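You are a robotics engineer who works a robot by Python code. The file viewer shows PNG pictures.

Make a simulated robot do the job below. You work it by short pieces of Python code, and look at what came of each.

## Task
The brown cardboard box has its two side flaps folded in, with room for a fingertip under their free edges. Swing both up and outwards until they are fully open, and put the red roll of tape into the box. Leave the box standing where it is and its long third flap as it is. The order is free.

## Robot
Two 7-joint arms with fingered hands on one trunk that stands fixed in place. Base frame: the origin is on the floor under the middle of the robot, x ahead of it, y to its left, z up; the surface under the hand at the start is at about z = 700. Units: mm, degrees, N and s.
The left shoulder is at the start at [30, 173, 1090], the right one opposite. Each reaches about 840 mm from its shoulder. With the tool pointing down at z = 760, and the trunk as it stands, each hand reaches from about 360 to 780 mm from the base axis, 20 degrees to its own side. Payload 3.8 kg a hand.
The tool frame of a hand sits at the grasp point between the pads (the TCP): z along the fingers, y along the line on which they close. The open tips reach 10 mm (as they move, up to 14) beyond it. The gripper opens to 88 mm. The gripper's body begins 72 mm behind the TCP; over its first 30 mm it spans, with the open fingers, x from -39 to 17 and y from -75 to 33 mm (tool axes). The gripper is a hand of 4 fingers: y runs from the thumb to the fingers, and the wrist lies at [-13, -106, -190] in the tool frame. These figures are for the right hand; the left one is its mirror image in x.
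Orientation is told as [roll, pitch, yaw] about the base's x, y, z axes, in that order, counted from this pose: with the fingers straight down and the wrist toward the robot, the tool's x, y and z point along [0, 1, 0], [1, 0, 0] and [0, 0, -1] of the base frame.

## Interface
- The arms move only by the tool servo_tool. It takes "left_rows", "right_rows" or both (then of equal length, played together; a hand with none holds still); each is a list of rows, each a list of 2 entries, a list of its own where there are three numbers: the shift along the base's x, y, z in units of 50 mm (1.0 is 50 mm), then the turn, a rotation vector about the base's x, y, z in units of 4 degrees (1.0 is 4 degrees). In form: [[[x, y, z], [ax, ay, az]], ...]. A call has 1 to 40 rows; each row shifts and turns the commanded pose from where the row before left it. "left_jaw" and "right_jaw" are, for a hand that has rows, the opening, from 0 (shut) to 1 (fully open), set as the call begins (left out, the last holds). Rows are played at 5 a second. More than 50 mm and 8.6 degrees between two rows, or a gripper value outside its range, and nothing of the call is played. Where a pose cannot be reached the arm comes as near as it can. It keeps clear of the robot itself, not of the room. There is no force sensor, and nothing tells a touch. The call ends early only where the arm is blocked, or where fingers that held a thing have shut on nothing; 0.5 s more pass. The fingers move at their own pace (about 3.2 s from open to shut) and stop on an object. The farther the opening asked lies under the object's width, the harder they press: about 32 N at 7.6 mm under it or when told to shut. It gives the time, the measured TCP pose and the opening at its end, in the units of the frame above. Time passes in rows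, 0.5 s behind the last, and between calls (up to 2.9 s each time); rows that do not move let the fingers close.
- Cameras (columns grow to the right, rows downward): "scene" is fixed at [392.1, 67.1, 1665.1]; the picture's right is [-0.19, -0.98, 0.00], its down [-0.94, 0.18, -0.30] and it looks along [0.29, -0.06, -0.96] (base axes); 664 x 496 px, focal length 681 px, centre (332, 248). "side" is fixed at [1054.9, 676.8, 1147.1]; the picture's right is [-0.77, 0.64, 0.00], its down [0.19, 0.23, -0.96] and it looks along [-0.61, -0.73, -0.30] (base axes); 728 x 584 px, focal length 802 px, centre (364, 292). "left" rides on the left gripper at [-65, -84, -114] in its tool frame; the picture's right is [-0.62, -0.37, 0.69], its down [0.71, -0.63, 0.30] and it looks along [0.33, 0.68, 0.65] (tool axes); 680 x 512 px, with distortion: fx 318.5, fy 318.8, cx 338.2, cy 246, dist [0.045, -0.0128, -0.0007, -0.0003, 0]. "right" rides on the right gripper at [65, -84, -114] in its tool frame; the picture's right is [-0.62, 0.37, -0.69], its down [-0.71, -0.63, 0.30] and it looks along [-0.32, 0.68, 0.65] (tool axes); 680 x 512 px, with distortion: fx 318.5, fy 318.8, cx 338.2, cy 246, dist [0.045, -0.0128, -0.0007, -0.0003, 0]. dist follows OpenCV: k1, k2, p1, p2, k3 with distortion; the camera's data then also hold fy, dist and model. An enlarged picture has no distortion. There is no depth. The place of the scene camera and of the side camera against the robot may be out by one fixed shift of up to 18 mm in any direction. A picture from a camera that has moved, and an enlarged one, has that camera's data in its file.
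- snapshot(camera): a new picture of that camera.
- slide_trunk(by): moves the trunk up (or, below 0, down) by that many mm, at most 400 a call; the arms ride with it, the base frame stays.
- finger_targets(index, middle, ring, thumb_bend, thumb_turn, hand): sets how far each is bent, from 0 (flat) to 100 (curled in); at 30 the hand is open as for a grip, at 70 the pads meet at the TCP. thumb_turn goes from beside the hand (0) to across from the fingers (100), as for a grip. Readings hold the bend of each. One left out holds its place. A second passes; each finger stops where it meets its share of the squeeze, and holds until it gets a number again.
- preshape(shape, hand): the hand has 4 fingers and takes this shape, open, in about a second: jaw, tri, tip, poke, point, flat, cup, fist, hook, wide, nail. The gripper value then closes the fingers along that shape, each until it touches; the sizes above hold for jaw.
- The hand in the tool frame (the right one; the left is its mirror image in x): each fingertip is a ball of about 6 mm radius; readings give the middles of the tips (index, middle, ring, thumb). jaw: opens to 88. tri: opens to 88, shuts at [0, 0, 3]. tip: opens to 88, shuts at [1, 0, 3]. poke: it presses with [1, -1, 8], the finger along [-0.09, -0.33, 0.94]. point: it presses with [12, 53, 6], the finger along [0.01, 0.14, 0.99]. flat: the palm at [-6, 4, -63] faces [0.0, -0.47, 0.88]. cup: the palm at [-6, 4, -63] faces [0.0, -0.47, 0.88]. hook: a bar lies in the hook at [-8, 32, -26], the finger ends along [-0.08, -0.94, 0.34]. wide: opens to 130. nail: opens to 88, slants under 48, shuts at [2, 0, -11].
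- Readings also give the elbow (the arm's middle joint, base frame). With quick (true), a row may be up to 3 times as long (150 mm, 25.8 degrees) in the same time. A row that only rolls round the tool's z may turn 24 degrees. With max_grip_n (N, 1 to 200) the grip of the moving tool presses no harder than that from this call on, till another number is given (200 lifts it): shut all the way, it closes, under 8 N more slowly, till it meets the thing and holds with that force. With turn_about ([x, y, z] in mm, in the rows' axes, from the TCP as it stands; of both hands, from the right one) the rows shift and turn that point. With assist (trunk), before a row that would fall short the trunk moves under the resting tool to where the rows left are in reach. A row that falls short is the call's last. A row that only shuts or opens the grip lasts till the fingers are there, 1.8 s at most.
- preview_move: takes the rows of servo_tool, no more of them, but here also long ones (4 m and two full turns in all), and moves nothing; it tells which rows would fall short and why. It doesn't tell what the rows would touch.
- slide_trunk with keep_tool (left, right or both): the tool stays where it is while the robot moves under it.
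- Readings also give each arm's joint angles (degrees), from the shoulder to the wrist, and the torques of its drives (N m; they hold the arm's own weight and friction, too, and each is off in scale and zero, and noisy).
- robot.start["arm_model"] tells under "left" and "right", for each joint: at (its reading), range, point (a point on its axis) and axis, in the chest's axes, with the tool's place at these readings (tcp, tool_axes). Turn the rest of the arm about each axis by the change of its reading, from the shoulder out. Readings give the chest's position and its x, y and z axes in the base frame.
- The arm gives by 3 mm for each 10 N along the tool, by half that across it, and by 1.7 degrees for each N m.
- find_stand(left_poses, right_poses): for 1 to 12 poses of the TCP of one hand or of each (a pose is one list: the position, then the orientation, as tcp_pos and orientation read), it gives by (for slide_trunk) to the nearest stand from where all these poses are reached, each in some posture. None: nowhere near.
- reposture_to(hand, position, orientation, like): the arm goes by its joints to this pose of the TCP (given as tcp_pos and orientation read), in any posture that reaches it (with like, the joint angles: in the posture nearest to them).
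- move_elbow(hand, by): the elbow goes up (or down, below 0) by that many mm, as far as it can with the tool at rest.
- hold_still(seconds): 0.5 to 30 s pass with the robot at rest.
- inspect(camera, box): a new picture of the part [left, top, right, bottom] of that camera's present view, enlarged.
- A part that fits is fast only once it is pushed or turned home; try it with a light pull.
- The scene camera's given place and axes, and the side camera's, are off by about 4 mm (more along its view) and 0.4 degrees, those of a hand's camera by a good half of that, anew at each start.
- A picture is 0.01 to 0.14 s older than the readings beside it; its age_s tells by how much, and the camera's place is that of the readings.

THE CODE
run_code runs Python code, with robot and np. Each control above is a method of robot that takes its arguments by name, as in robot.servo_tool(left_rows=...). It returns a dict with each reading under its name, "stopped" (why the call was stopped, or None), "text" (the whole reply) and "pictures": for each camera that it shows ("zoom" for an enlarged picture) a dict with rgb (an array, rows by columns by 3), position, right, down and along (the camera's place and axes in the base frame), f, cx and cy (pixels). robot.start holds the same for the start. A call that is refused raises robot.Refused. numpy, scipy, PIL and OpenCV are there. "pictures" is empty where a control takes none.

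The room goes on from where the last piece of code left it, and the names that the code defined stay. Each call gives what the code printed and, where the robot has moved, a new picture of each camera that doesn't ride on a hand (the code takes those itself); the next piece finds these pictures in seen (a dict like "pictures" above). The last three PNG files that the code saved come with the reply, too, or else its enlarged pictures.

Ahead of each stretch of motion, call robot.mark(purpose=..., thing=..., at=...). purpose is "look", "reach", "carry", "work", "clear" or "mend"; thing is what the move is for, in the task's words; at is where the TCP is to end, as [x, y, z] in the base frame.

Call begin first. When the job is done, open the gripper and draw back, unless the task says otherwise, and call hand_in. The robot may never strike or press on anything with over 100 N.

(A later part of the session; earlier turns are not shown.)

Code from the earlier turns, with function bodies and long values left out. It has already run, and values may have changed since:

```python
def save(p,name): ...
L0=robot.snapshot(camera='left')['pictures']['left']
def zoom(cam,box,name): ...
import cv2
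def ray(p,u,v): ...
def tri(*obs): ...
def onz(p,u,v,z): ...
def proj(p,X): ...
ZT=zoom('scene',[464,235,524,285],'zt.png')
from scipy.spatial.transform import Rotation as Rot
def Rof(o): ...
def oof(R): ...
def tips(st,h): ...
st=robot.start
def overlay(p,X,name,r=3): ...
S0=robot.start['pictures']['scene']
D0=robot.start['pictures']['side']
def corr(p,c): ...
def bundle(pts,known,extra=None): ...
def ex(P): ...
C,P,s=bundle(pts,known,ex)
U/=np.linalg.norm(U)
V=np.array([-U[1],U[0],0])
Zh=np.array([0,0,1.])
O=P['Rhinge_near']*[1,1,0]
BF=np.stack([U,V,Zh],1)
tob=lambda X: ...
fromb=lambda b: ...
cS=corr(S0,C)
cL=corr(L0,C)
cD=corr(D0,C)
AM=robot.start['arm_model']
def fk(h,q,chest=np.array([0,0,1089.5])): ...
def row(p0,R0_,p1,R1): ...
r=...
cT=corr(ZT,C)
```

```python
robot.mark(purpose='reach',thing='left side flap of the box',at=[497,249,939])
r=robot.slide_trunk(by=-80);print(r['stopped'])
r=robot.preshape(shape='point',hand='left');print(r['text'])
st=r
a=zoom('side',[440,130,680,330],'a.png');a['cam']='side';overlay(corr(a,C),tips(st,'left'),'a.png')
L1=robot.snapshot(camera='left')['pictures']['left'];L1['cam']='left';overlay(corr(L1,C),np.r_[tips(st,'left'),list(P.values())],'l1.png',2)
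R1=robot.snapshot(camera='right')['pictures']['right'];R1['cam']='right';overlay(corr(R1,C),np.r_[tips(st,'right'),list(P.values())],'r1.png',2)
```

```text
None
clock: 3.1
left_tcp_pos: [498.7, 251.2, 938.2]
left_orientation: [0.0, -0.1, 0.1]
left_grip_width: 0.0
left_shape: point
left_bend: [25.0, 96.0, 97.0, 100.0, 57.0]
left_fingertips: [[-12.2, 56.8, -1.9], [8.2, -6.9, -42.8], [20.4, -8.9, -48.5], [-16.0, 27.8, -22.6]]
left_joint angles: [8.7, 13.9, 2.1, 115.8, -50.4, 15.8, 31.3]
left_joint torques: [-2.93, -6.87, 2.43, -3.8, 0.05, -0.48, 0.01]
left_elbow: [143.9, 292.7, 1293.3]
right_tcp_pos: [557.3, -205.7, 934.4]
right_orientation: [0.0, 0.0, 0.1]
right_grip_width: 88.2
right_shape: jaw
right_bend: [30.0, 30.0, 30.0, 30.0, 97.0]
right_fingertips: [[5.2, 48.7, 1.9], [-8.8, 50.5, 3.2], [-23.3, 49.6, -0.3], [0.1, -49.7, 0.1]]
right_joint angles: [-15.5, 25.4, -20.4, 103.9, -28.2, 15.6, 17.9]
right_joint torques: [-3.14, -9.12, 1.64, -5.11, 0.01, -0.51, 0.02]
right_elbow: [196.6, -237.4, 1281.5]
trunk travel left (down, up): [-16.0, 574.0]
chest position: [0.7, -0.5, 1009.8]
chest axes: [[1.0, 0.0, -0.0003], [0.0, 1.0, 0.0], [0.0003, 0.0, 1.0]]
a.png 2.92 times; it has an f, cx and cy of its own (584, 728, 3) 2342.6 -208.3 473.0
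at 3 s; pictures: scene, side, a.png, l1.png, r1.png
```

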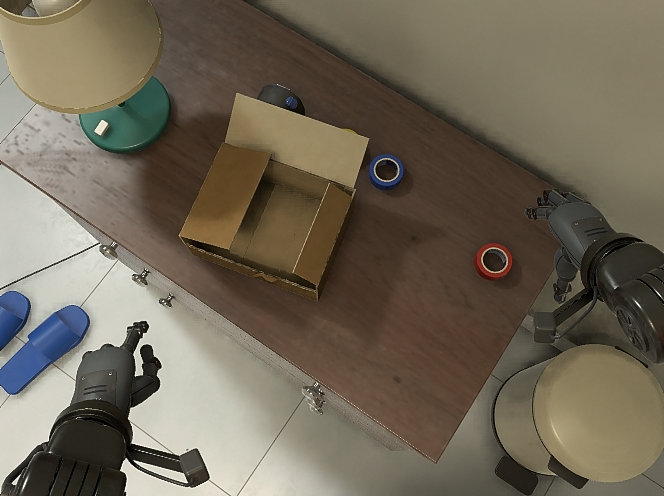

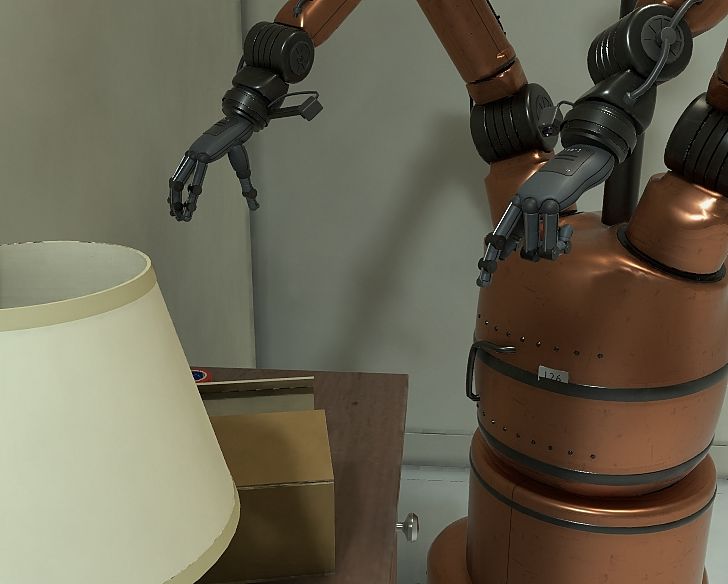

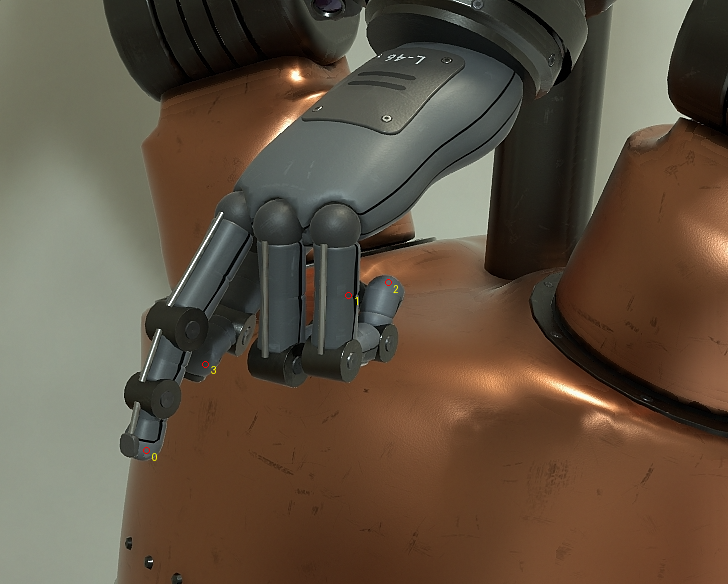

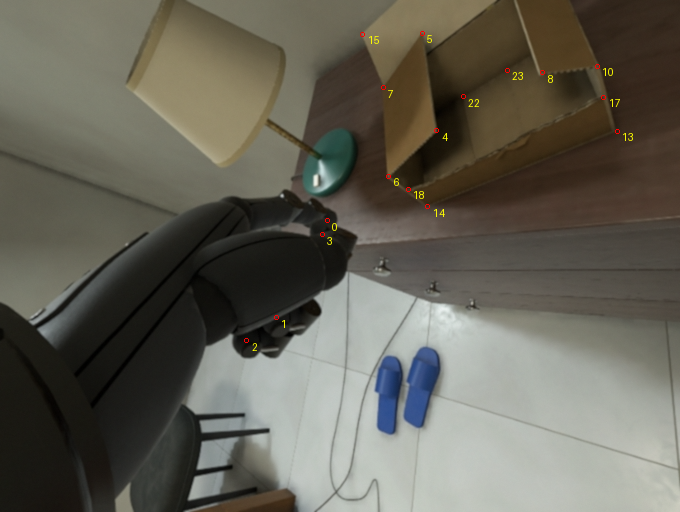

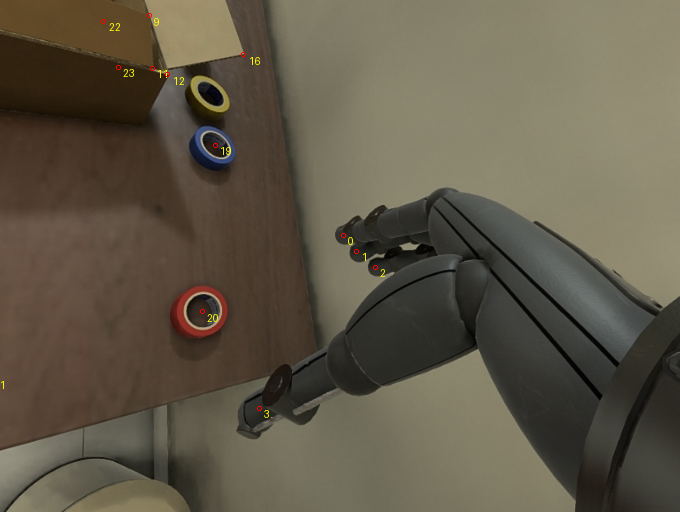

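```python
r=robot.finger_targets(index=0,hand='left');st=r
print({k:r[k] for k in r if k.startswith('left')})
def snap(cam):
    p=robot.snapshot(camera=cam)['pictures'][cam];p['cam']=cam;return corr(p,C)
def zoomc(cam,box):
    p=robot.inspect(camera=cam,box=box)['pictures']['zoom'];p['cam']=cam;return corr(p,C)
a=zoomc('side',[430,160,610,304]);overlay(a,tips(st,'left'),'a.png')
b=zoomc('scene',[50,280,210,420]);overlay(b,tips(st,'left'),'b.png')
```

```text
{'left_tcp_pos': [498.7, 251.2, 938.1], 'left_orientation': [0.0, -0.1, 0.0], 'left_grip_width': 40.2, 'left_shape': 'fingers', 'left_bend': [0.0, 100.0, 100.0, 99.0, 87.0], 'left_fingertips': [[-10.3, 79.6, -19.7], [7.8, -6.4, -48.1], [21.2, -8.9, -52.1], [-15.1, 26.6, -23.1]], 'left_joint angles': [8.7, 13.9, 2.1, 115.8, -50.4, 15.8, 31.3], 'left_joint torques': [-3.17, -6.54, 2.41, -3.98, 0.01, -0.54, 0.02], 'left_elbow': [143.9, 292.7, 1293.3]}
at 4 s; pictures: scene, side, a.png, b.png
```

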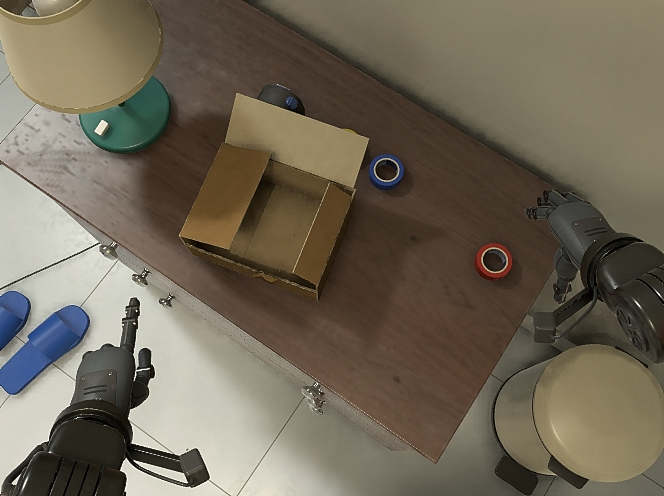

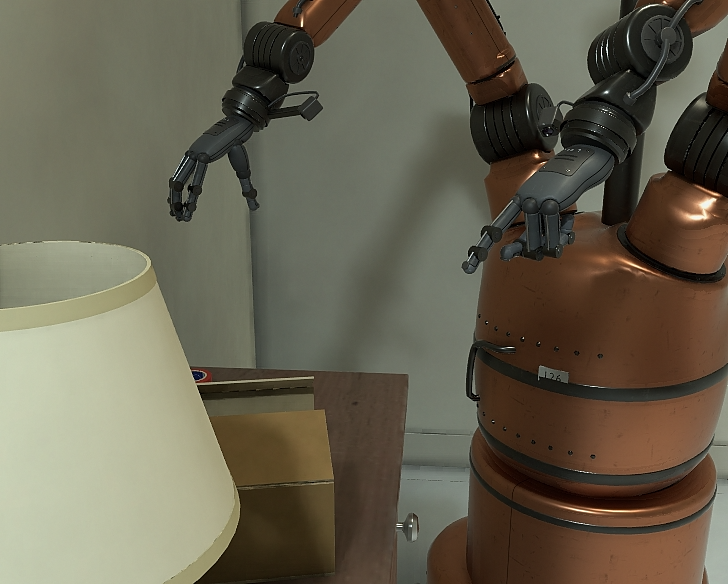

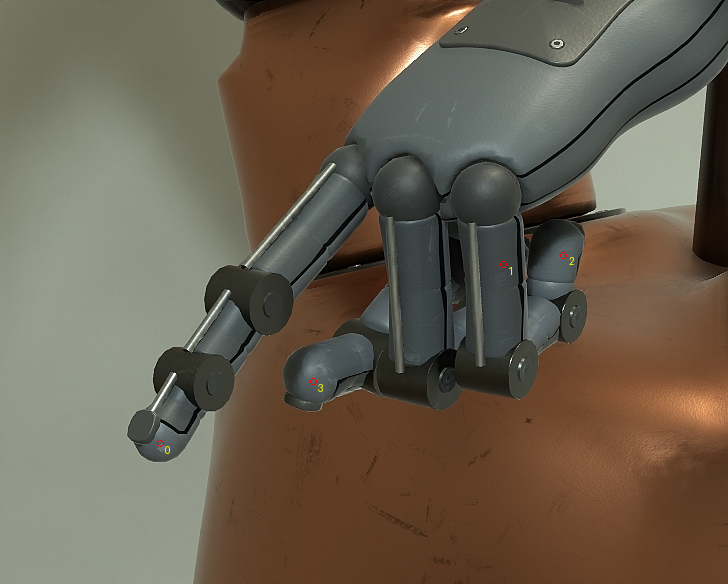

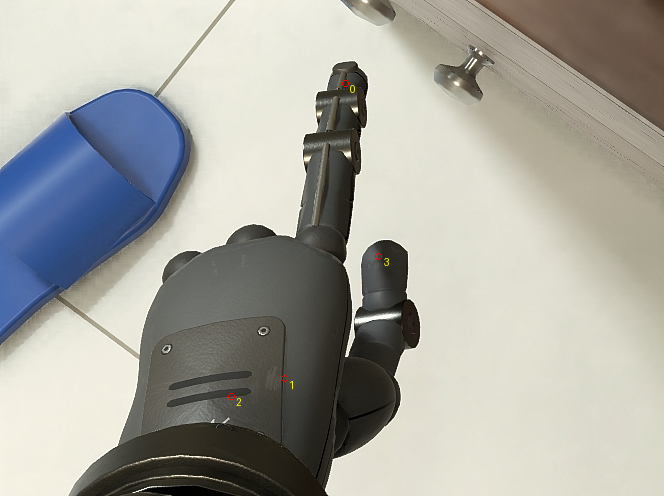

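```python
def totool(X,st,h): return (X-np.array(st[h+'_tcp_pos']))@Rof(st[h+'_orientation'])
for k,pa,pb in [('iMCP',(345,168),(322,247)),('iPIP',(250,298),(333,153)),('iDIP',(194,379),(342,109)),('itip',(160,436),(349,82)),('mMCP',(405,187),(252,250)),('rMCP',(485,195),(188,275)),('tIP',(365,350),(388,326)),('ttip',(312,375),(384,262))]:
    X,e=tri((a,*pa),(b,*pb));print(k,totool(X,st,'left'),e)
for k,pa,x in [('mPIP',(417,378),9),('rPIP',(496,368),25),('rDIP',(555,318),23)]:
    o,d=ray(a,*pa);X=o+d*(251.2+x-o[1])/d[1];print(k,totool(X,st,'left'))
```

```text
iMCP [-12.1  23.4 -69.8] [0.3, 0.3]
iPIP [-11.2  53.3 -46.2] [0.2, 0.2]
iDIP [-11.4  69.1 -31.4] [0.1, 0.1]
itip [-11.4  79.2 -21. ] [0.4, 0.4]
mMCP [  6.5  26.3 -69. ] [0.4, 0.4]
rMCP [ 23.9  22.7 -69.5] [0.3, 0.3]
tIP [-16.9   6.3 -26.6] [0.8, 0.8]
ttip [-16.8  24.7 -23.9] [0.3, 0.3]
mPIP [  9.   22.1 -28. ]
rPIP [ 25.   16.8 -32.4]
rDIP [ 23.   -5.1 -39.4]
at 4 s; pictures: none, as the robot has not moved
```

```python
from scipy.spatial.transform import Slerp
from scipy.interpolate import PchipInterpolator
TIP=np.array([-10.8,79.5,-20.3])
def chain(name,*nodes):
    out=[]
    for (p,r),(q,s_) in zip(nodes[:-1],nodes[1:]):
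        n=int(np.linalg.norm(np.array(p)-q)/3)+2
        for t in np.linspace(0,1,n): out.append((name,np.array(p)*(1-t)+np.array(q)*t,r*(1-t)+s_*t))
    return out
HM=chain('index',(TIP,6.5),([-11.2,69.1,-31.2],7.5),([-11.2,53.3,-46.2],8.5),([-12,23.4,-69.8],9))
HM+=chain('middle',([6.5,26.3,-69],9),([9,22,-28],9),([8,-2,-35],8),([8,-6.4,-48],7))
HM+=chain('ring',([24,22.7,-69.5],9),([25,17,-32],9),([23,-5,-39],8),([21,-9,-52],7))
HM+=chain('thumb',([-16,26,-23.5],8),([-17,6.3,-26.6],10),([-14,-14,-42],11),([-8,-24,-65],15),([-5,-30,-85],14))
for x in (-8,8,24): HM+=chain('palm',([x,15,-76],13),([x*.8+3,-35,-112],20))
HM+=chain('wrist',([13,-55,-130],36),([13,-106,-190],45))+chain('cam',([-65,-84,-114],25),([-20,-84,-150],15))
HN=[h[0] for h in HM];HP=np.array([h[1] for h in HM]);HR=np.array([h[2] for h in HM])
def boxd(X,c,A,half):
    l=(X-c)@A;q=np.abs(l)-half
    return np.linalg.norm(np.maximum(q,0),axis=1)+np.minimum(q.max(1),0), (np.clip(l,-half,half))
def flap(side,th):
    t=np.radians(th)
    if side=='L': h=np.array([70,192.,794]);d=np.array([0,-np.cos(t),np.sin(t)]);n=np.array([0,-np.sin(t),-np.cos(t)]);Lg=79.5;w=71.5
    else: h=np.array([65,0.,794]);d=np.array([0,np.cos(t),np.sin(t)]);n=np.array([0,np.sin(t),-np.cos(t)]);Lg=38.5;w=65
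    return h,d,n,Lg,w
def flapbox(side,th):
    h,d,n,Lg,w=flap(side,th);return h+d*Lg/2+n*1.5,np.stack([[1,0,0],d,n],1),np.array([w,Lg/2,1.5])
I3=np.eye(3);tl=np.radians(38.5)
walls={'near':(np.array([0,96,730.]),I3,np.array([2,98,29.])),'far':(np.array([142.5,96,747.]),I3,np.array([1.5,98,46.])),'Lw':(np.array([71,193,747.]),I3,np.array([73,1.5,46.])),'Rw':(np.array([71,-1,747.]),I3,np.array([73,1.5,46.])),
'long':(np.array([172,96,814.]),np.array([[np.cos(tl),0,np.sin(tl)],[0,1,0],[-np.sin(tl),0,np.cos(tl)]]).T,np.array([36,95,1.5])),'table':(np.array([0,0,651.]),I3,np.array([900,900,50.]))}
def pose_from_tip(tb,o):
    R=Rof(o);return fromb(tb)-R@TIP,R
def clear(p,R,thL,thR,skip=None,model=None):
    N,Pp,Rr=model or (HN,HP,HR)
    X=tob(p+Pp@R.T);out=[]
    obs=dict(walls);obs['L']=flapbox('L',thL);obs['R']=flapbox('R',thR)
    for k,bx in obs.items():
        if skip and k in skip: continue
        d=boxd(X,*bx)[0]-Rr;i=d.argmin();out.append((round(float(d[i]),1),k,N[i]))
    return sorted(out)
def push(p,R,side,th):
    X=tob(p+HP@R.T)
    while True:
        d,l=boxd(X,*flapbox(side,th));d=d-HR;i=d.argmin()
        if d[i]>=0 or th>270: return th,round(float(d[i]),1),HN[i],int(i),round(float(l[i][1]+flap(side,th)[3]/2),1)
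        th+=.5
def arc(side,th,rho,u,off=9.5):
    h,d,n,_,_=flap(side,th);x=h+d*rho+n*off;x[0]=u;return x
def spline(keys,ns,ease=True):
    # keys: rows of (tip in box frame, rpy); ns: cumulative row index
    f=PchipInterpolator(ns,np.array(keys,float));return f(np.arange(1,ns[-1]+1))
def cur(h): return np.array(st[h+'_tcp_pos'],float),Rof(st[h+'_orientation'])
def curtip(): 
    p,R=cur('left');return np.r_[tob(p+R@TIP),st['left_orientation']]
def rows_of(h,poses):
    p,R=cur(h);out=[]
    for p1,R1_ in poses: out.append(row(p,R,p1,R1_));p,R=p1,R1_
    return out
def bez(ctrl,n,s0=0,s1=0):
    from math import comb
    ctrl=np.array(ctrl,float);m=len(ctrl)-1;t=np.linspace(0,1,400)
    B=sum(comb(m,i)*(t**i*(1-t)**(m-i))[:,None]*ctrl[i] for i in range(m+1))
    sarc=np.r_[0,np.cumsum(np.sqrt((np.diff(B[:,:3],axis=0)**2).sum(1)+(np.diff(B[:,3:],axis=0)**2).sum(1)*16))];sarc/=sarc[-1]
    x=np.arange(1,n+1)/n;e=(3*x**2-2*x**3)+s0*(x**3-2*x**2+x)+s1*(x**3-x**2)
    return np.stack([np.interp(e,sarc,B[:,j]) for j in range(B.shape[1])],1)
c0=curtip();print(c0)
path1=bez([c0,[-10,110,930,0,2,4],[40,85,850,0,3,6],[40,80,790,0,3,6],[52,130,794,0,3,6]],14)
thL=20;thR=36.6
for k in path1:
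    p,R=pose_from_tip(k[:3],k[3:]);print(k,clear(p,R,thL,thR)[:3])
ths=np.linspace(10,180,18)
th=20
for t in ths:
    k=np.r_[arc('L',t,64,52),0,np.interp(t,[10,70,180],[3,3,22]),6]
    p,R=pose_from_tip(k[:3],k[3:]);o=push(p,R,'L',th);th=o[0];print(t,k,o,clear(p,R,th,thR,skip=['L'])[:2])
print(robot.preview_move(left_rows=rows_of('left',[pose_from_tip(k[:3],k[3:]) for k in path1]+[(p,R)]))['text'])
```

```text
[-121.   153.4  958.5    0.    -0.1    0. ]
[-117.3  151.9  957.6    0.    -0.     0.1] [(175.8, 'L', 'index'), (198.3, 'Lw', 'index'), (213.0, 'R', 'index')]
[-107.2  147.9  954.6    0.     0.2    0.5] [(166.4, 'L', 'index'), (191.2, 'Lw', 'index'), (203.6, 'R', 'index')]
[-91.9 141.8 949.2   0.    0.5   1.1] [(152.1, 'L', 'index'), (180.4, 'Lw', 'index'), (189.0, 'R', 'index')]
[-72.8 134.1 940.8   0.    0.8   1.8] [(133.8, 'L', 'index'), (167.2, 'Lw', 'index'), (170.4, 'R', 'index')]
[-51.6 125.3 929.    0.    1.2   2.5] [(112.6, 'L', 'index'), (148.8, 'R', 'index'), (152.6, 'Lw', 'index')]
[-29.8 116.2 913.3   0.    1.6   3.3] [(89.9, 'L', 'index'), (125.3, 'R', 'thumb'), (138.1, 'Lw', 'index')]
[ -9.2 107.5 894.1   0.    2.    4.1] [(67.4, 'L', 'index'), (96.5, 'R', 'thumb'), (125.1, 'Lw', 'index')]
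[  9.1 100.2 871.9   0.    2.4   4.8] [(47.0, 'L', 'index'), (67.7, 'R', 'thumb'), (101.1, 'Rw', 'thumb')]
[ 24.   95.5 848.2   0.    2.7   5.3] [(28.2, 'L', 'index'), (41.1, 'R', 'thumb'), (74.8, 'Rw', 'thumb')]
[ 35.3  95.2 824.8   0.    2.9   5.7] [(15.5, 'L', 'index'), (19.8, 'R', 'thumb'), (54.2, 'Rw', 'thumb')]
[ 43.2 101.8 805.1   0.    3.    5.9] [(12.1, 'L', 'index'), (12.8, 'R', 'thumb'), (44.1, 'near', 'thumb')]
[ 48.2 115.1 795.4   0.    3.    6. ] [(4.4, 'L', 'index'), (21.4, 'R', 'thumb'), (34.9, 'near', 'thumb')]
[ 51.  126.  793.8   0.    3.    6. ] [(-4.7, 'L', 'index'), (29.5, 'R', 'thumb'), (33.8, 'near', 'thumb')]
[ 52. 130. 794.   0.   3.   6.] [(-7.6, 'L', 'index'), (32.6, 'R', 'thumb'), (34.1, 'near', 'thumb')]
10.0 [ 52.  127.3 795.8   0.    3.    6. ] (27.0, 0.5, 'index', 15, 79.5) [(30.5, 'R', 'thumb'), (35.9, 'near', 'thumb')]
20.0 [ 52.  128.6 807.    0.    3.    6. ] (32.5, 0.5, 'index', 13, 79.5) [(34.1, 'R', 'thumb'), (47.0, 'near', 'thumb')]
30.0 [ 52.  131.8 817.8   0.    3.    6. ] (38.5, 0.0, 'index', 11, 79.5) [(40.7, 'R', 'thumb'), (57.7, 'near', 'thumb')]
40.0 [ 52.  136.9 827.9   0.    3.    6. ] (46.0, 0.5, 'index', 10, 79.5) [(49.5, 'R', 'thumb'), (58.3, 'Lw', 'index')]
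50.0 [ 52.  143.6 836.9   0.    3.    6. ] (53.5, 0.5, 'index', 9, 79.5) [(58.5, 'Lw', 'index'), (59.7, 'R', 'thumb')]
60.0 [ 52.  151.8 844.7   0.    3.    6. ] (61.5, 0.7, 'index', 8, 79.1) [(58.7, 'Lw', 'index'), (70.7, 'R', 'thumb')]
70.0 [ 52.  161.2 850.9   0.    3.    6. ] (70.5, 0.6, 'index', 0, 63.9) [(58.8, 'Lw', 'index'), (81.9, 'R', 'thumb')]
80.0 [ 52.  171.5 855.4   0.    4.7   6. ] (80.0, 0.0, 'index', 0, 64.0) [(59.0, 'Lw', 'index'), (94.4, 'R', 'thumb')]
90.0 [ 52.  182.5 858.    0.    6.5   6. ] (90.5, 0.6, 'index', 0, 63.9) [(59.1, 'Lw', 'index'), (100.8, 'near', 'thumb')]
100.0 [ 52.  193.8 858.7   0.    8.2   6. ] (100.5, 0.6, 'index', 0, 63.9) [(59.2, 'Lw', 'index'), (103.1, 'near', 'thumb')]
110.0 [ 52.  205.  857.4   0.    9.9   6. ] (110.5, 0.6, 'index', 0, 63.9) [(58.7, 'Lw', 'index'), (103.4, 'near', 'thumb')]
120.0 [ 52.  215.8 854.2   0.   11.6   6. ] (120.5, 0.6, 'index', 0, 63.9) [(58.3, 'Lw', 'index'), (101.8, 'near', 'thumb')]
130.0 [ 52.  225.9 849.1   0.   13.4   6. ] (130.0, 0.0, 'index', 0, 64.0) [(57.8, 'Lw', 'index'), (98.3, 'near', 'thumb')]
140.0 [ 52.  234.9 842.4   0.   15.1   6. ] (140.0, 0.0, 'index', 0, 64.0) [(57.3, 'Lw', 'index'), (93.4, 'near', 'thumb')]
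150.0 [ 52.  242.7 834.2   0.   16.8   6. ] (150.5, 0.6, 'index', 0, 63.9) [(53.3, 'Lw', 'thumb'), (87.7, 'near', 'thumb')]
160.0 [ 52.  248.9 824.8   0.   18.5   6. ] (160.0, 0.0, 'index', 0, 64.0) [(47.6, 'Lw', 'thumb'), (81.3, 'near', 'thumb')]
170.0 [ 52.  253.4 814.5   0.   20.3   6. ] (170.5, 0.6, 'index', 0, 63.9) [(41.7, 'Lw', 'thumb'), (74.3, 'near', 'thumb')]
180.0 [ 52.  256.  803.5   0.   22.    6. ] (180.5, 0.6, 'index', 0, 63.9) [(35.5, 'Lw', 'thumb'), (66.7, 'near', 'thumb')]
left hand would fall short: row 15 (row 15: the arm is stretched; short by 18.0 mm and 3.0 degrees; no clear posture reaches the last pose from here; it does with the tool turned by [22.0, -19.0, -8.0] degrees about the base axes; with assist the robot looks for a place from which the rows are in reach)
left fingertips at the last pose, as now bent (base frame): [[778.0, 237.0, 804.0], [707.0, 247.0, 862.0], [705.0, 260.0, 867.0], [729.0, 227.0, 826.0]]
at 4 s; pictures: scene, side
```

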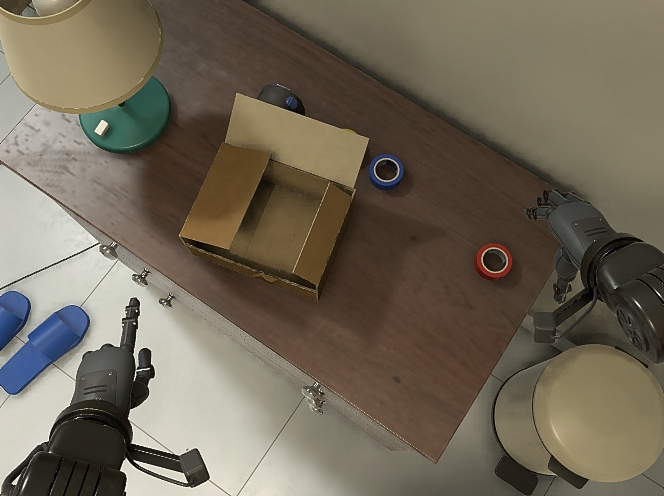

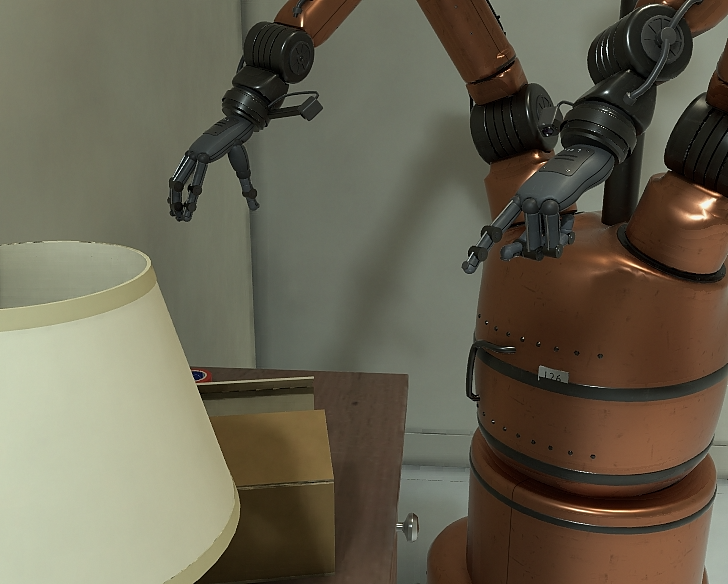

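```python
path1=bez([c0,[-20,115,930,0,-1,4],[34,88,850,0,-3,7],[30,88,806,0,-3,7],[42,118,800,0,-3,7]],13)
mins=[]
for k in path1:
    p,R=pose_from_tip(k[:3],k[3:]);c=clear(p,R,thL,thR);mins.append(c[0][0]);print(k,c[:2])
def keyL(t): return np.r_[arc('L',t,np.interp(t,[10,50,200],[70,65,65]),42),0,np.interp(t,[10,70,180,220],[-3,-3,9,12]),7]
th=20;pp=[]
for t in np.linspace(20,200,10):
    k=keyL(t);p,R=pose_from_tip(k[:3],k[3:]);pp.append((p,R));o=push(p,R,'L',th);th=o[0];print(t,k,o,clear(p,R,th,thR,skip=['L'])[:2])
poses=[pose_from_tip(k[:3],k[3:]) for k in path1]
pv=robot.preview_move(left_rows=rows_of('left',poses+pp))['text'];print(pv)
def flapcorners(side,th):
    h,d,n,Lg,w=flap(side,th);e=np.array([w,0,0]);return fromb([h-e,h+e,h+e+d*Lg,h-e+d*Lg])
def views(thL,thR):
    global a,b,l
    X=np.r_[tips(st,'left')[:1],flapcorners('L',thL),flapcorners('R',thR),[P['long_L'],P['long_R'],P['Rbot_near'],P['Lbot_near']]]
    a=zoomc('side',[170,300,500,584]);overlay(a,X,'a.png')
    b=zoomc('scene',[110,80,400,320]);overlay(b,X,'b.png')
    l=snap('left');overlay(l,X,'l.png',2)
if pv.startswith('every row') and min(mins[:-2])>6:
    robot.mark(purpose='reach',thing='left side flap of the box',at=list(map(float,poses[-1][0])))
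    st=robot.servo_tool(left_rows=rows_of('left',poses));print(st['stopped'],curtip(),st['left_fingertips'],st['left_joint angles'],st['chest position'])
    views(20,36.6)
```

```text
[-117.2  151.9  957.4    0.    -0.1    0.2] [(175.5, 'L', 'index'), (198.1, 'Lw', 'index')]
[-106.6  147.8  954.     0.    -0.2    0.6] [(165.5, 'L', 'index'), (190.3, 'Lw', 'index')]
[-90.8 141.7 947.7   0.   -0.4   1.2] [(150.3, 'L', 'index'), (178.7, 'Lw', 'index')]
[-71.4 133.9 938.2   0.   -0.7   2. ] [(130.8, 'L', 'index'), (164.4, 'Lw', 'index')]
[-50.3 125.3 925.    0.   -1.    3. ] [(108.5, 'L', 'index'), (145.6, 'R', 'index')]
[-29.1 116.5 908.3   0.   -1.4   3.9] [(84.9, 'L', 'index'), (118.8, 'R', 'thumb')]
[ -9.3 108.3 888.5   0.   -1.8   4.9] [(61.9, 'L', 'index'), (89.4, 'R', 'thumb')]
[  7.7 101.6 866.6   0.   -2.3   5.7] [(41.6, 'L', 'index'), (61.1, 'R', 'thumb')]
[ 21.   97.8 844.1   0.   -2.6   6.3] [(23.6, 'L', 'index'), (36.2, 'R', 'thumb')]
[ 30.4  98.3 823.1   0.   -2.9   6.8] [(12.1, 'L', 'index'), (19.6, 'R', 'thumb')]
[ 36.5 104.9 807.5   0.   -3.    7. ] [(8.8, 'L', 'index'), (18.1, 'R', 'thumb')]
[ 40.5 114.1 801.1   0.   -3.    7. ] [(4.1, 'L', 'index'), (23.6, 'R', 'thumb')]
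[ 42. 118. 800.   0.  -3.   7.] [(1.4, 'L', 'index'), (25.9, 'R', 'thumb')]
20.0 [ 42.  124.1 808.6   0.   -3.    7. ] (27.5, 0.0, 'index', 10, 79.5) [(30.9, 'R', 'thumb'), (42.0, 'near', 'thumb')]
40.0 [ 42.  135.1 829.3   0.   -3.    7. ] (44.0, 0.5, 'index', 9, 79.5) [(45.6, 'R', 'thumb'), (60.5, 'Lw', 'index')]
60.0 [ 42.  151.3 845.5   0.   -3.    7. ] (44.0, 2.3, 'index', 0, 65.1) [(59.7, 'Lw', 'index'), (66.6, 'R', 'thumb')]
80.0 [ 42.  171.4 856.4   0.   -1.9   7. ] (44.0, 0.6, 'thumb', 90, 79.5) [(60.0, 'Lw', 'index'), (89.8, 'R', 'thumb')]
100.0 [ 42.  193.9 859.7   0.    0.3   7. ] (44.0, 11.5, 'thumb', 96, 79.5) [(60.2, 'Lw', 'index'), (96.1, 'near', 'thumb')]
120.0 [ 42.  216.3 855.    0.    2.5   7. ] (44.0, 24.1, 'thumb', 97, 67.6) [(59.3, 'Lw', 'index'), (93.5, 'near', 'thumb')]
140.0 [ 42.  235.7 843.1   0.    4.6   7. ] (44.0, 30.8, 'thumb', 97, 47.0) [(49.7, 'Lw', 'thumb'), (83.7, 'near', 'thumb')]
160.0 [ 42.  249.8 825.2   0.    6.8   7. ] (44.0, 29.9, 'thumb', 97, 26.1) [(37.0, 'Lw', 'thumb'), (70.1, 'near', 'thumb')]
180.0 [ 42.  257.  803.5   0.    9.    7. ] (44.0, 21.7, 'thumb', 97, 7.5) [(22.0, 'Lw', 'thumb'), (53.4, 'near', 'thumb')]
200.0 [ 42.  256.3 780.7   0.   10.5   7. ] (44.0, 8.5, 'thumb', 97, 0.0) [(6.7, 'Lw', 'thumb'), (33.6, 'near', 'thumb')]
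every row is in reach
left fingertips at the last pose, as now bent (base frame): [[770.0, 243.0, 780.0], [689.0, 251.0, 824.0], [685.0, 263.0, 828.0], [718.0, 231.0, 792.0]]
None [ 41.3 116.5 800.1   0.1  -2.7   6.8] [[-9.6, 81.1, -20.1], [7.8, -6.4, -48.1], [21.2, -8.9, -52.1], [-15.1, 26.6, -23.1]] [-15.4, 54.4, -16.7, 93.4, -109.2, 13.6, 115.0] [0.8, -0.5, 1009.4]
at 7 s; pictures: scene, side, a.png, b.png, l.png
```

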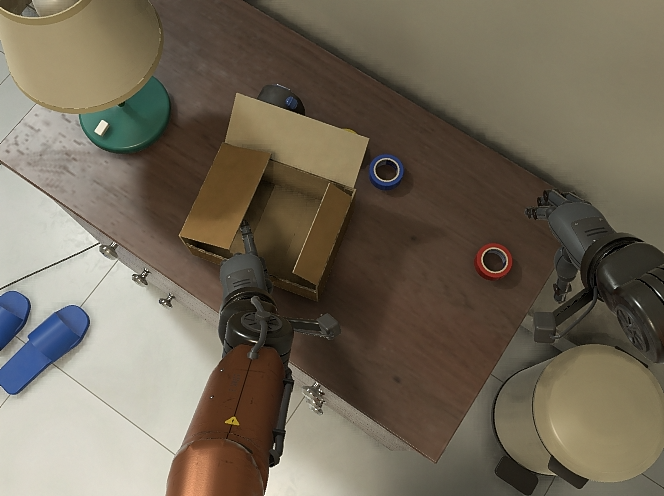

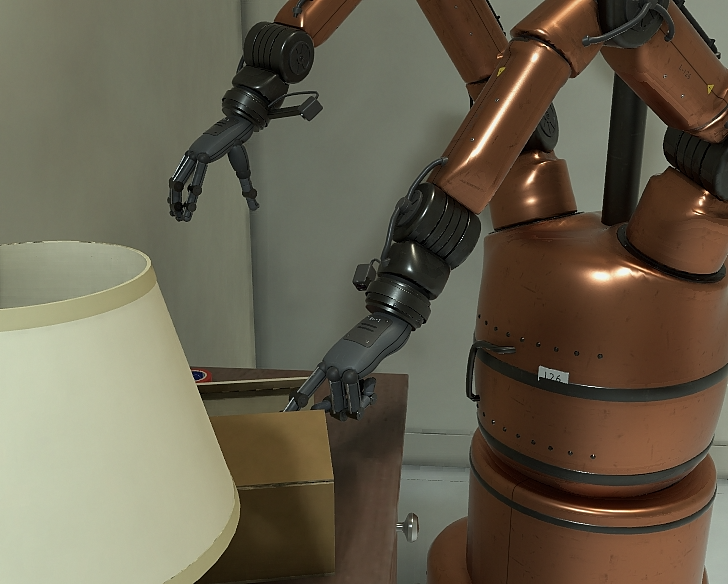

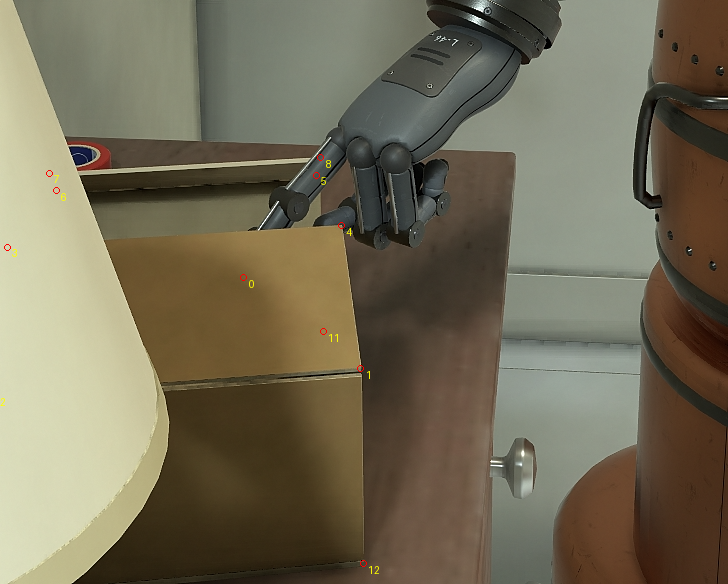

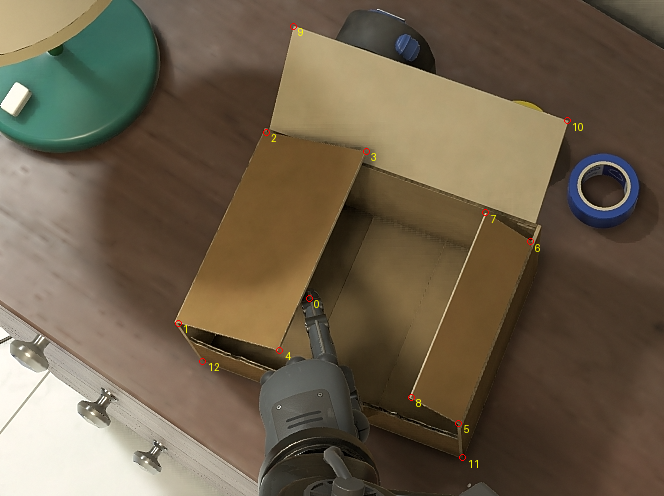

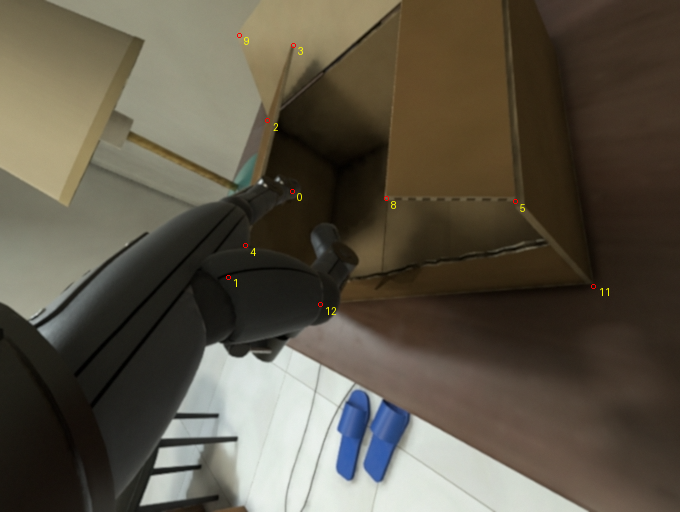

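```python
def go_tip(keys,purpose,thing,**kw):
    global st
    poses=[pose_from_tip(k[:3],k[3:]) for k in keys]
    robot.mark(purpose=purpose,thing=thing,at=list(map(float,poses[-1][0])))
    st=robot.servo_tool(left_rows=rows_of('left',poses),**kw)
    print(st['stopped'],'tip',curtip(),'want',np.array(keys[-1]),st['left_fingertips'][0],st['left_joint angles'],st['chest position'])
go_tip([keyL(t) for t in (17,23,30,38,47,56,65,74,83,90)],'work','left side flap of the box')
views(90,36.6)
```

```text
None tip [ 43.6 183.1 859.8  -0.2  -0.9   7.3] want [ 42.  182.5 859.    0.   -0.8   7. ] [-9.6, 81.1, -20.1] [-1.4, 48.7, -2.1, 82.6, -66.2, 20.7, 58.8] [0.7, -0.6, 1009.9]
at 10 s; pictures: scene, side, a.png, b.png, l.png
```

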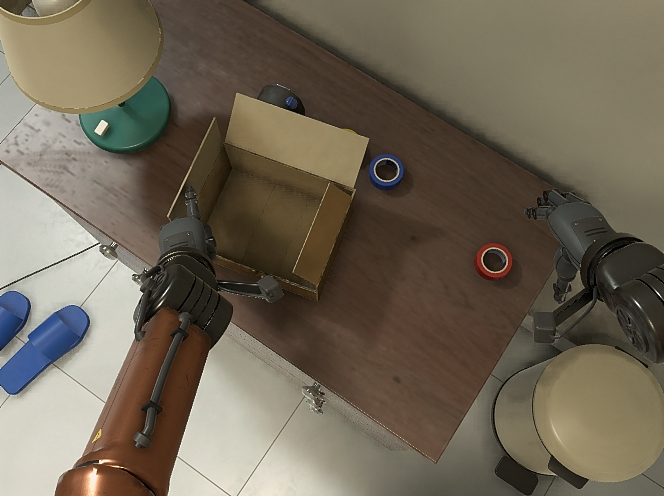

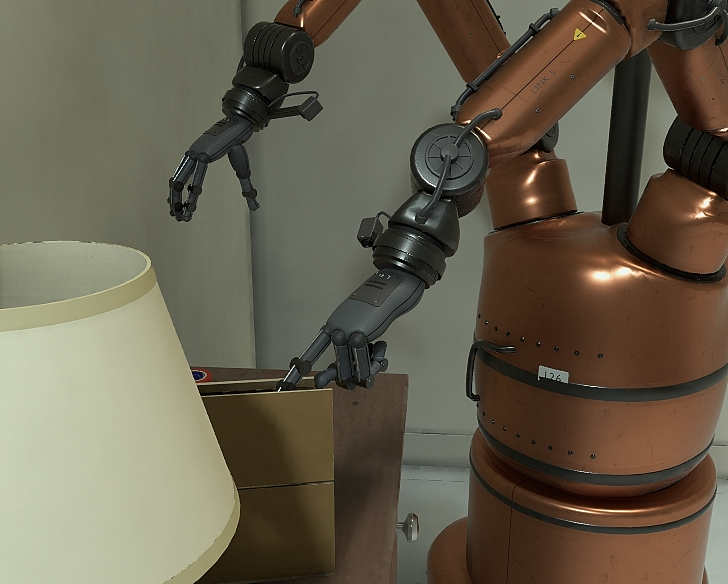

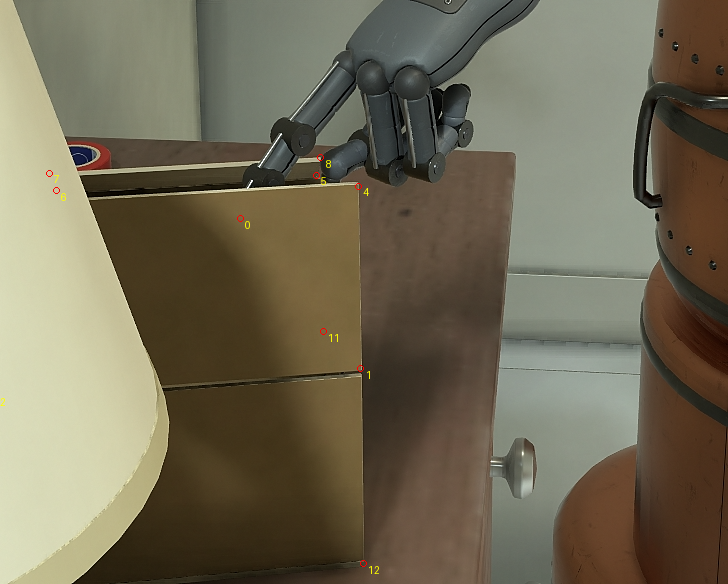

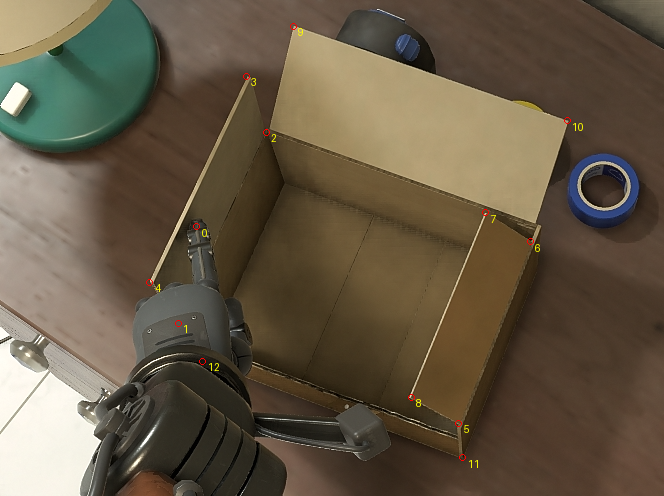

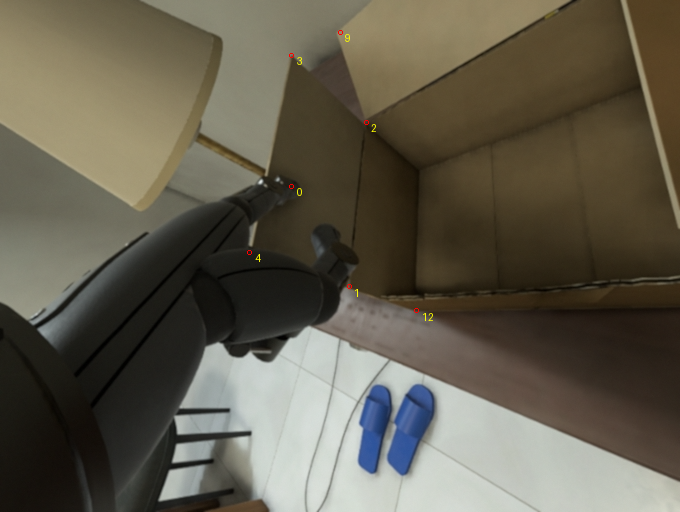

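```python
bref=b;aref=a
def shift(p,q,u,v,w=16,s=45):
    g=lambda x:cv2.cvtColor(x['rgb'],cv2.COLOR_RGB2GRAY).astype(np.float32)
    G=cv2.copyMakeBorder(g(p),80,80,80,80,cv2.BORDER_REPLICATE);H=cv2.copyMakeBorder(g(q),80,80,80,80,cv2.BORDER_REPLICATE);u+=80;v+=80
    m=cv2.matchTemplate(H[v-w-s:v+w+s,u-w-s:u+w+s],G[v-w:v+w,u-w:u+w],cv2.TM_CCOEFF_NORMED)
    _,mx,_,loc=cv2.minMaxLoc(m);return loc[0]-s,loc[1]-s,round(mx,2)
def boxshift(): return [shift(bref,b,*q) for q in [(294,28),(567,121),(538,228),(462,456)]]
go_tip([keyL(t) for t in (97,105,113,120)],'work','left side flap of the box')
views(120,36.6);print(boxshift())
```

```text
None tip [ 39.9 215.1 854.5   0.1   2.3   6.8] want [ 42.  216.3 855.    0.    2.5   7. ] [-9.6, 81.1, -20.1] [7.3, 51.7, 7.6, 73.4, -57.6, 28.2, 41.8] [0.7, -0.5, 1009.9]
[(0, 0, 1.0), (0, 0, 1.0), (0, 0, 1.0), (0, 0, 0.96)]
at 11 s; pictures: scene, side, a.png, b.png, l.png
```

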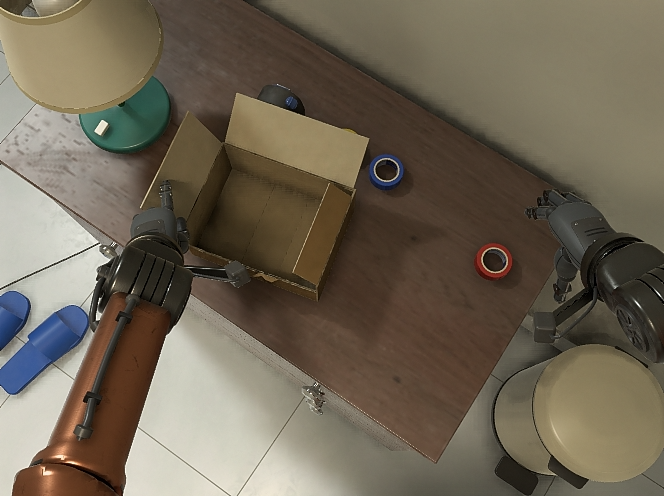

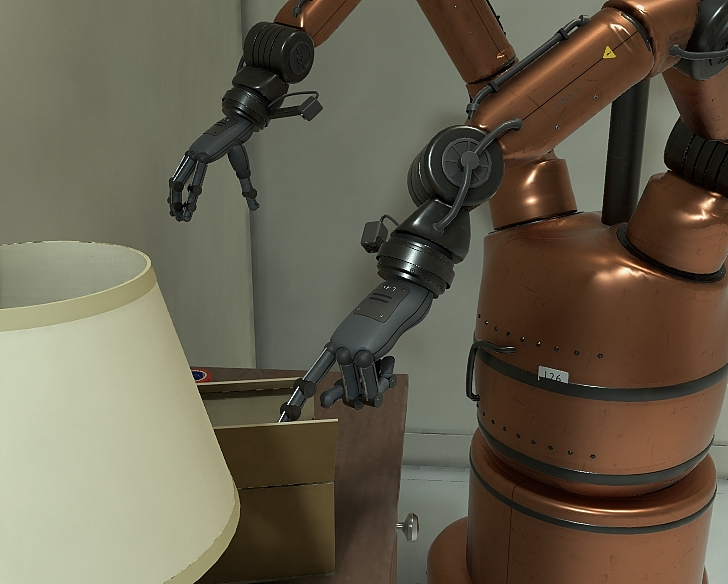

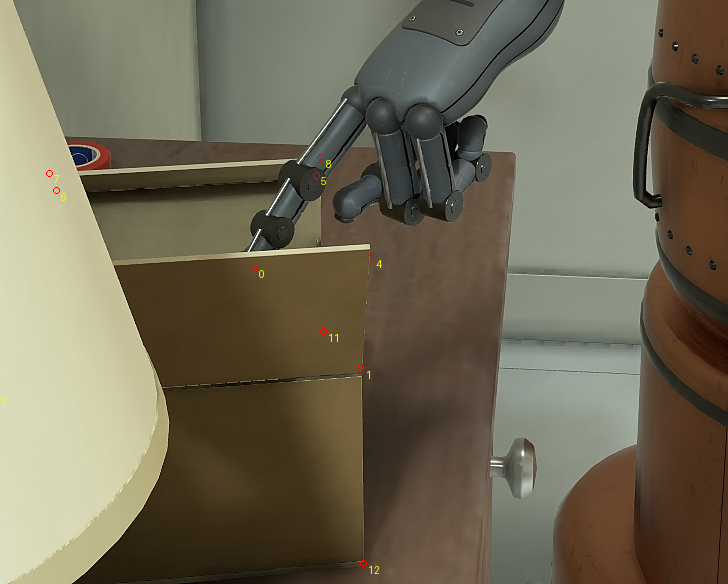

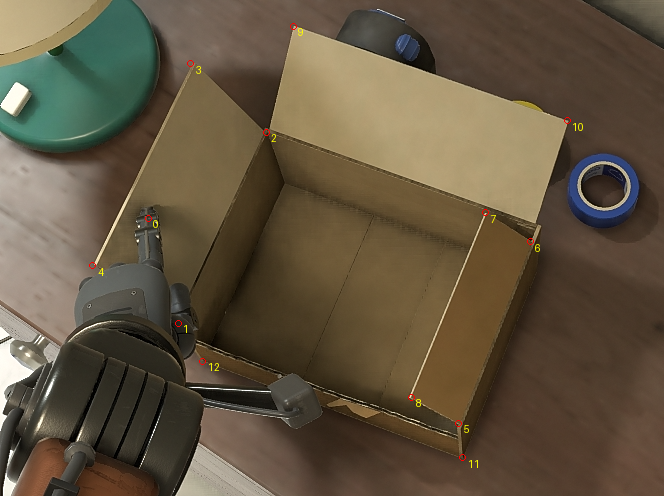

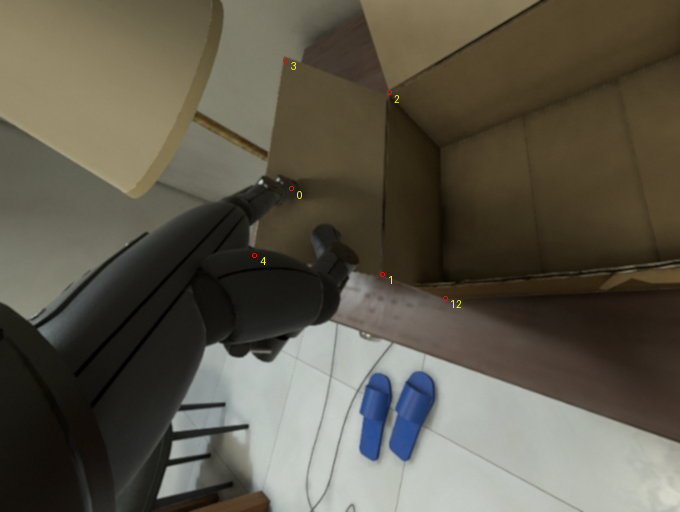

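```python
t=120
while t<180:
    go_tip([keyL(t+d) for d in (5,10,15)],'work','left side flap of the box');t+=15
    views(t,36.6);bs=boxshift();print(t,bs)
    if max(abs(x[0])+abs(x[1]) for x in bs[:3])>=2: break
```

```text
None tip [ 42.8 230.7 845.7   0.2   4.1   7. ] want [ 42.  231.2 846.7   0.    4.1   7. ] [-9.6, 81.1, -20.1] [10.0, 54.8, 11.1, 67.1, -54.3, 32.3, 35.0] [0.8, -0.5, 1009.9]
135 [(0, 0, 1.0), (0, 0, 1.0), (0, 0, 1.0), (0, 0, 0.96)]
None tip [ 41.7 243.4 836.1  -0.2   5.7   7.3] want [ 42.  243.5 834.7   0.    5.7   7. ] [-9.6, 81.1, -20.1] [12.0, 57.5, 13.4, 62.2, -52.0, 35.2, 30.3] [0.7, -0.6, 1009.9]
150 [(0, 0, 1.0), (0, 0, 1.0), (0, 0, 1.0), (0, 0, 0.96)]
None tip [ 43.  252.5 819.2  -0.3   7.4   6.6] want [ 42.  252.3 820.    0.    7.4   7. ] [-9.6, 81.1, -20.1] [13.6, 61.1, 15.4, 56.7, -50.1, 37.9, 25.3] [0.7, -0.6, 1009.9]
165 [(0, 0, 1.0), (0, 0, 1.0), (0, 0, 1.0), (0, 0, 0.96)]
None tip [ 41.8 256.8 803.1   0.3   9.    7.2] want [ 42.  257.  803.5   0.    9.    7. ] [-9.6, 81.1, -20.1] [13.6, 63.9, 15.4, 52.8, -49.3, 40.3, 23.6] [0.7, -0.5, 1009.9]
180 [(0, 0, 1.0), (0, 0, 1.0), (0, 0, 1.0), (0, 0, 0.96)]
at 15 s; pictures: scene, side, a.png, b.png, l.png
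```

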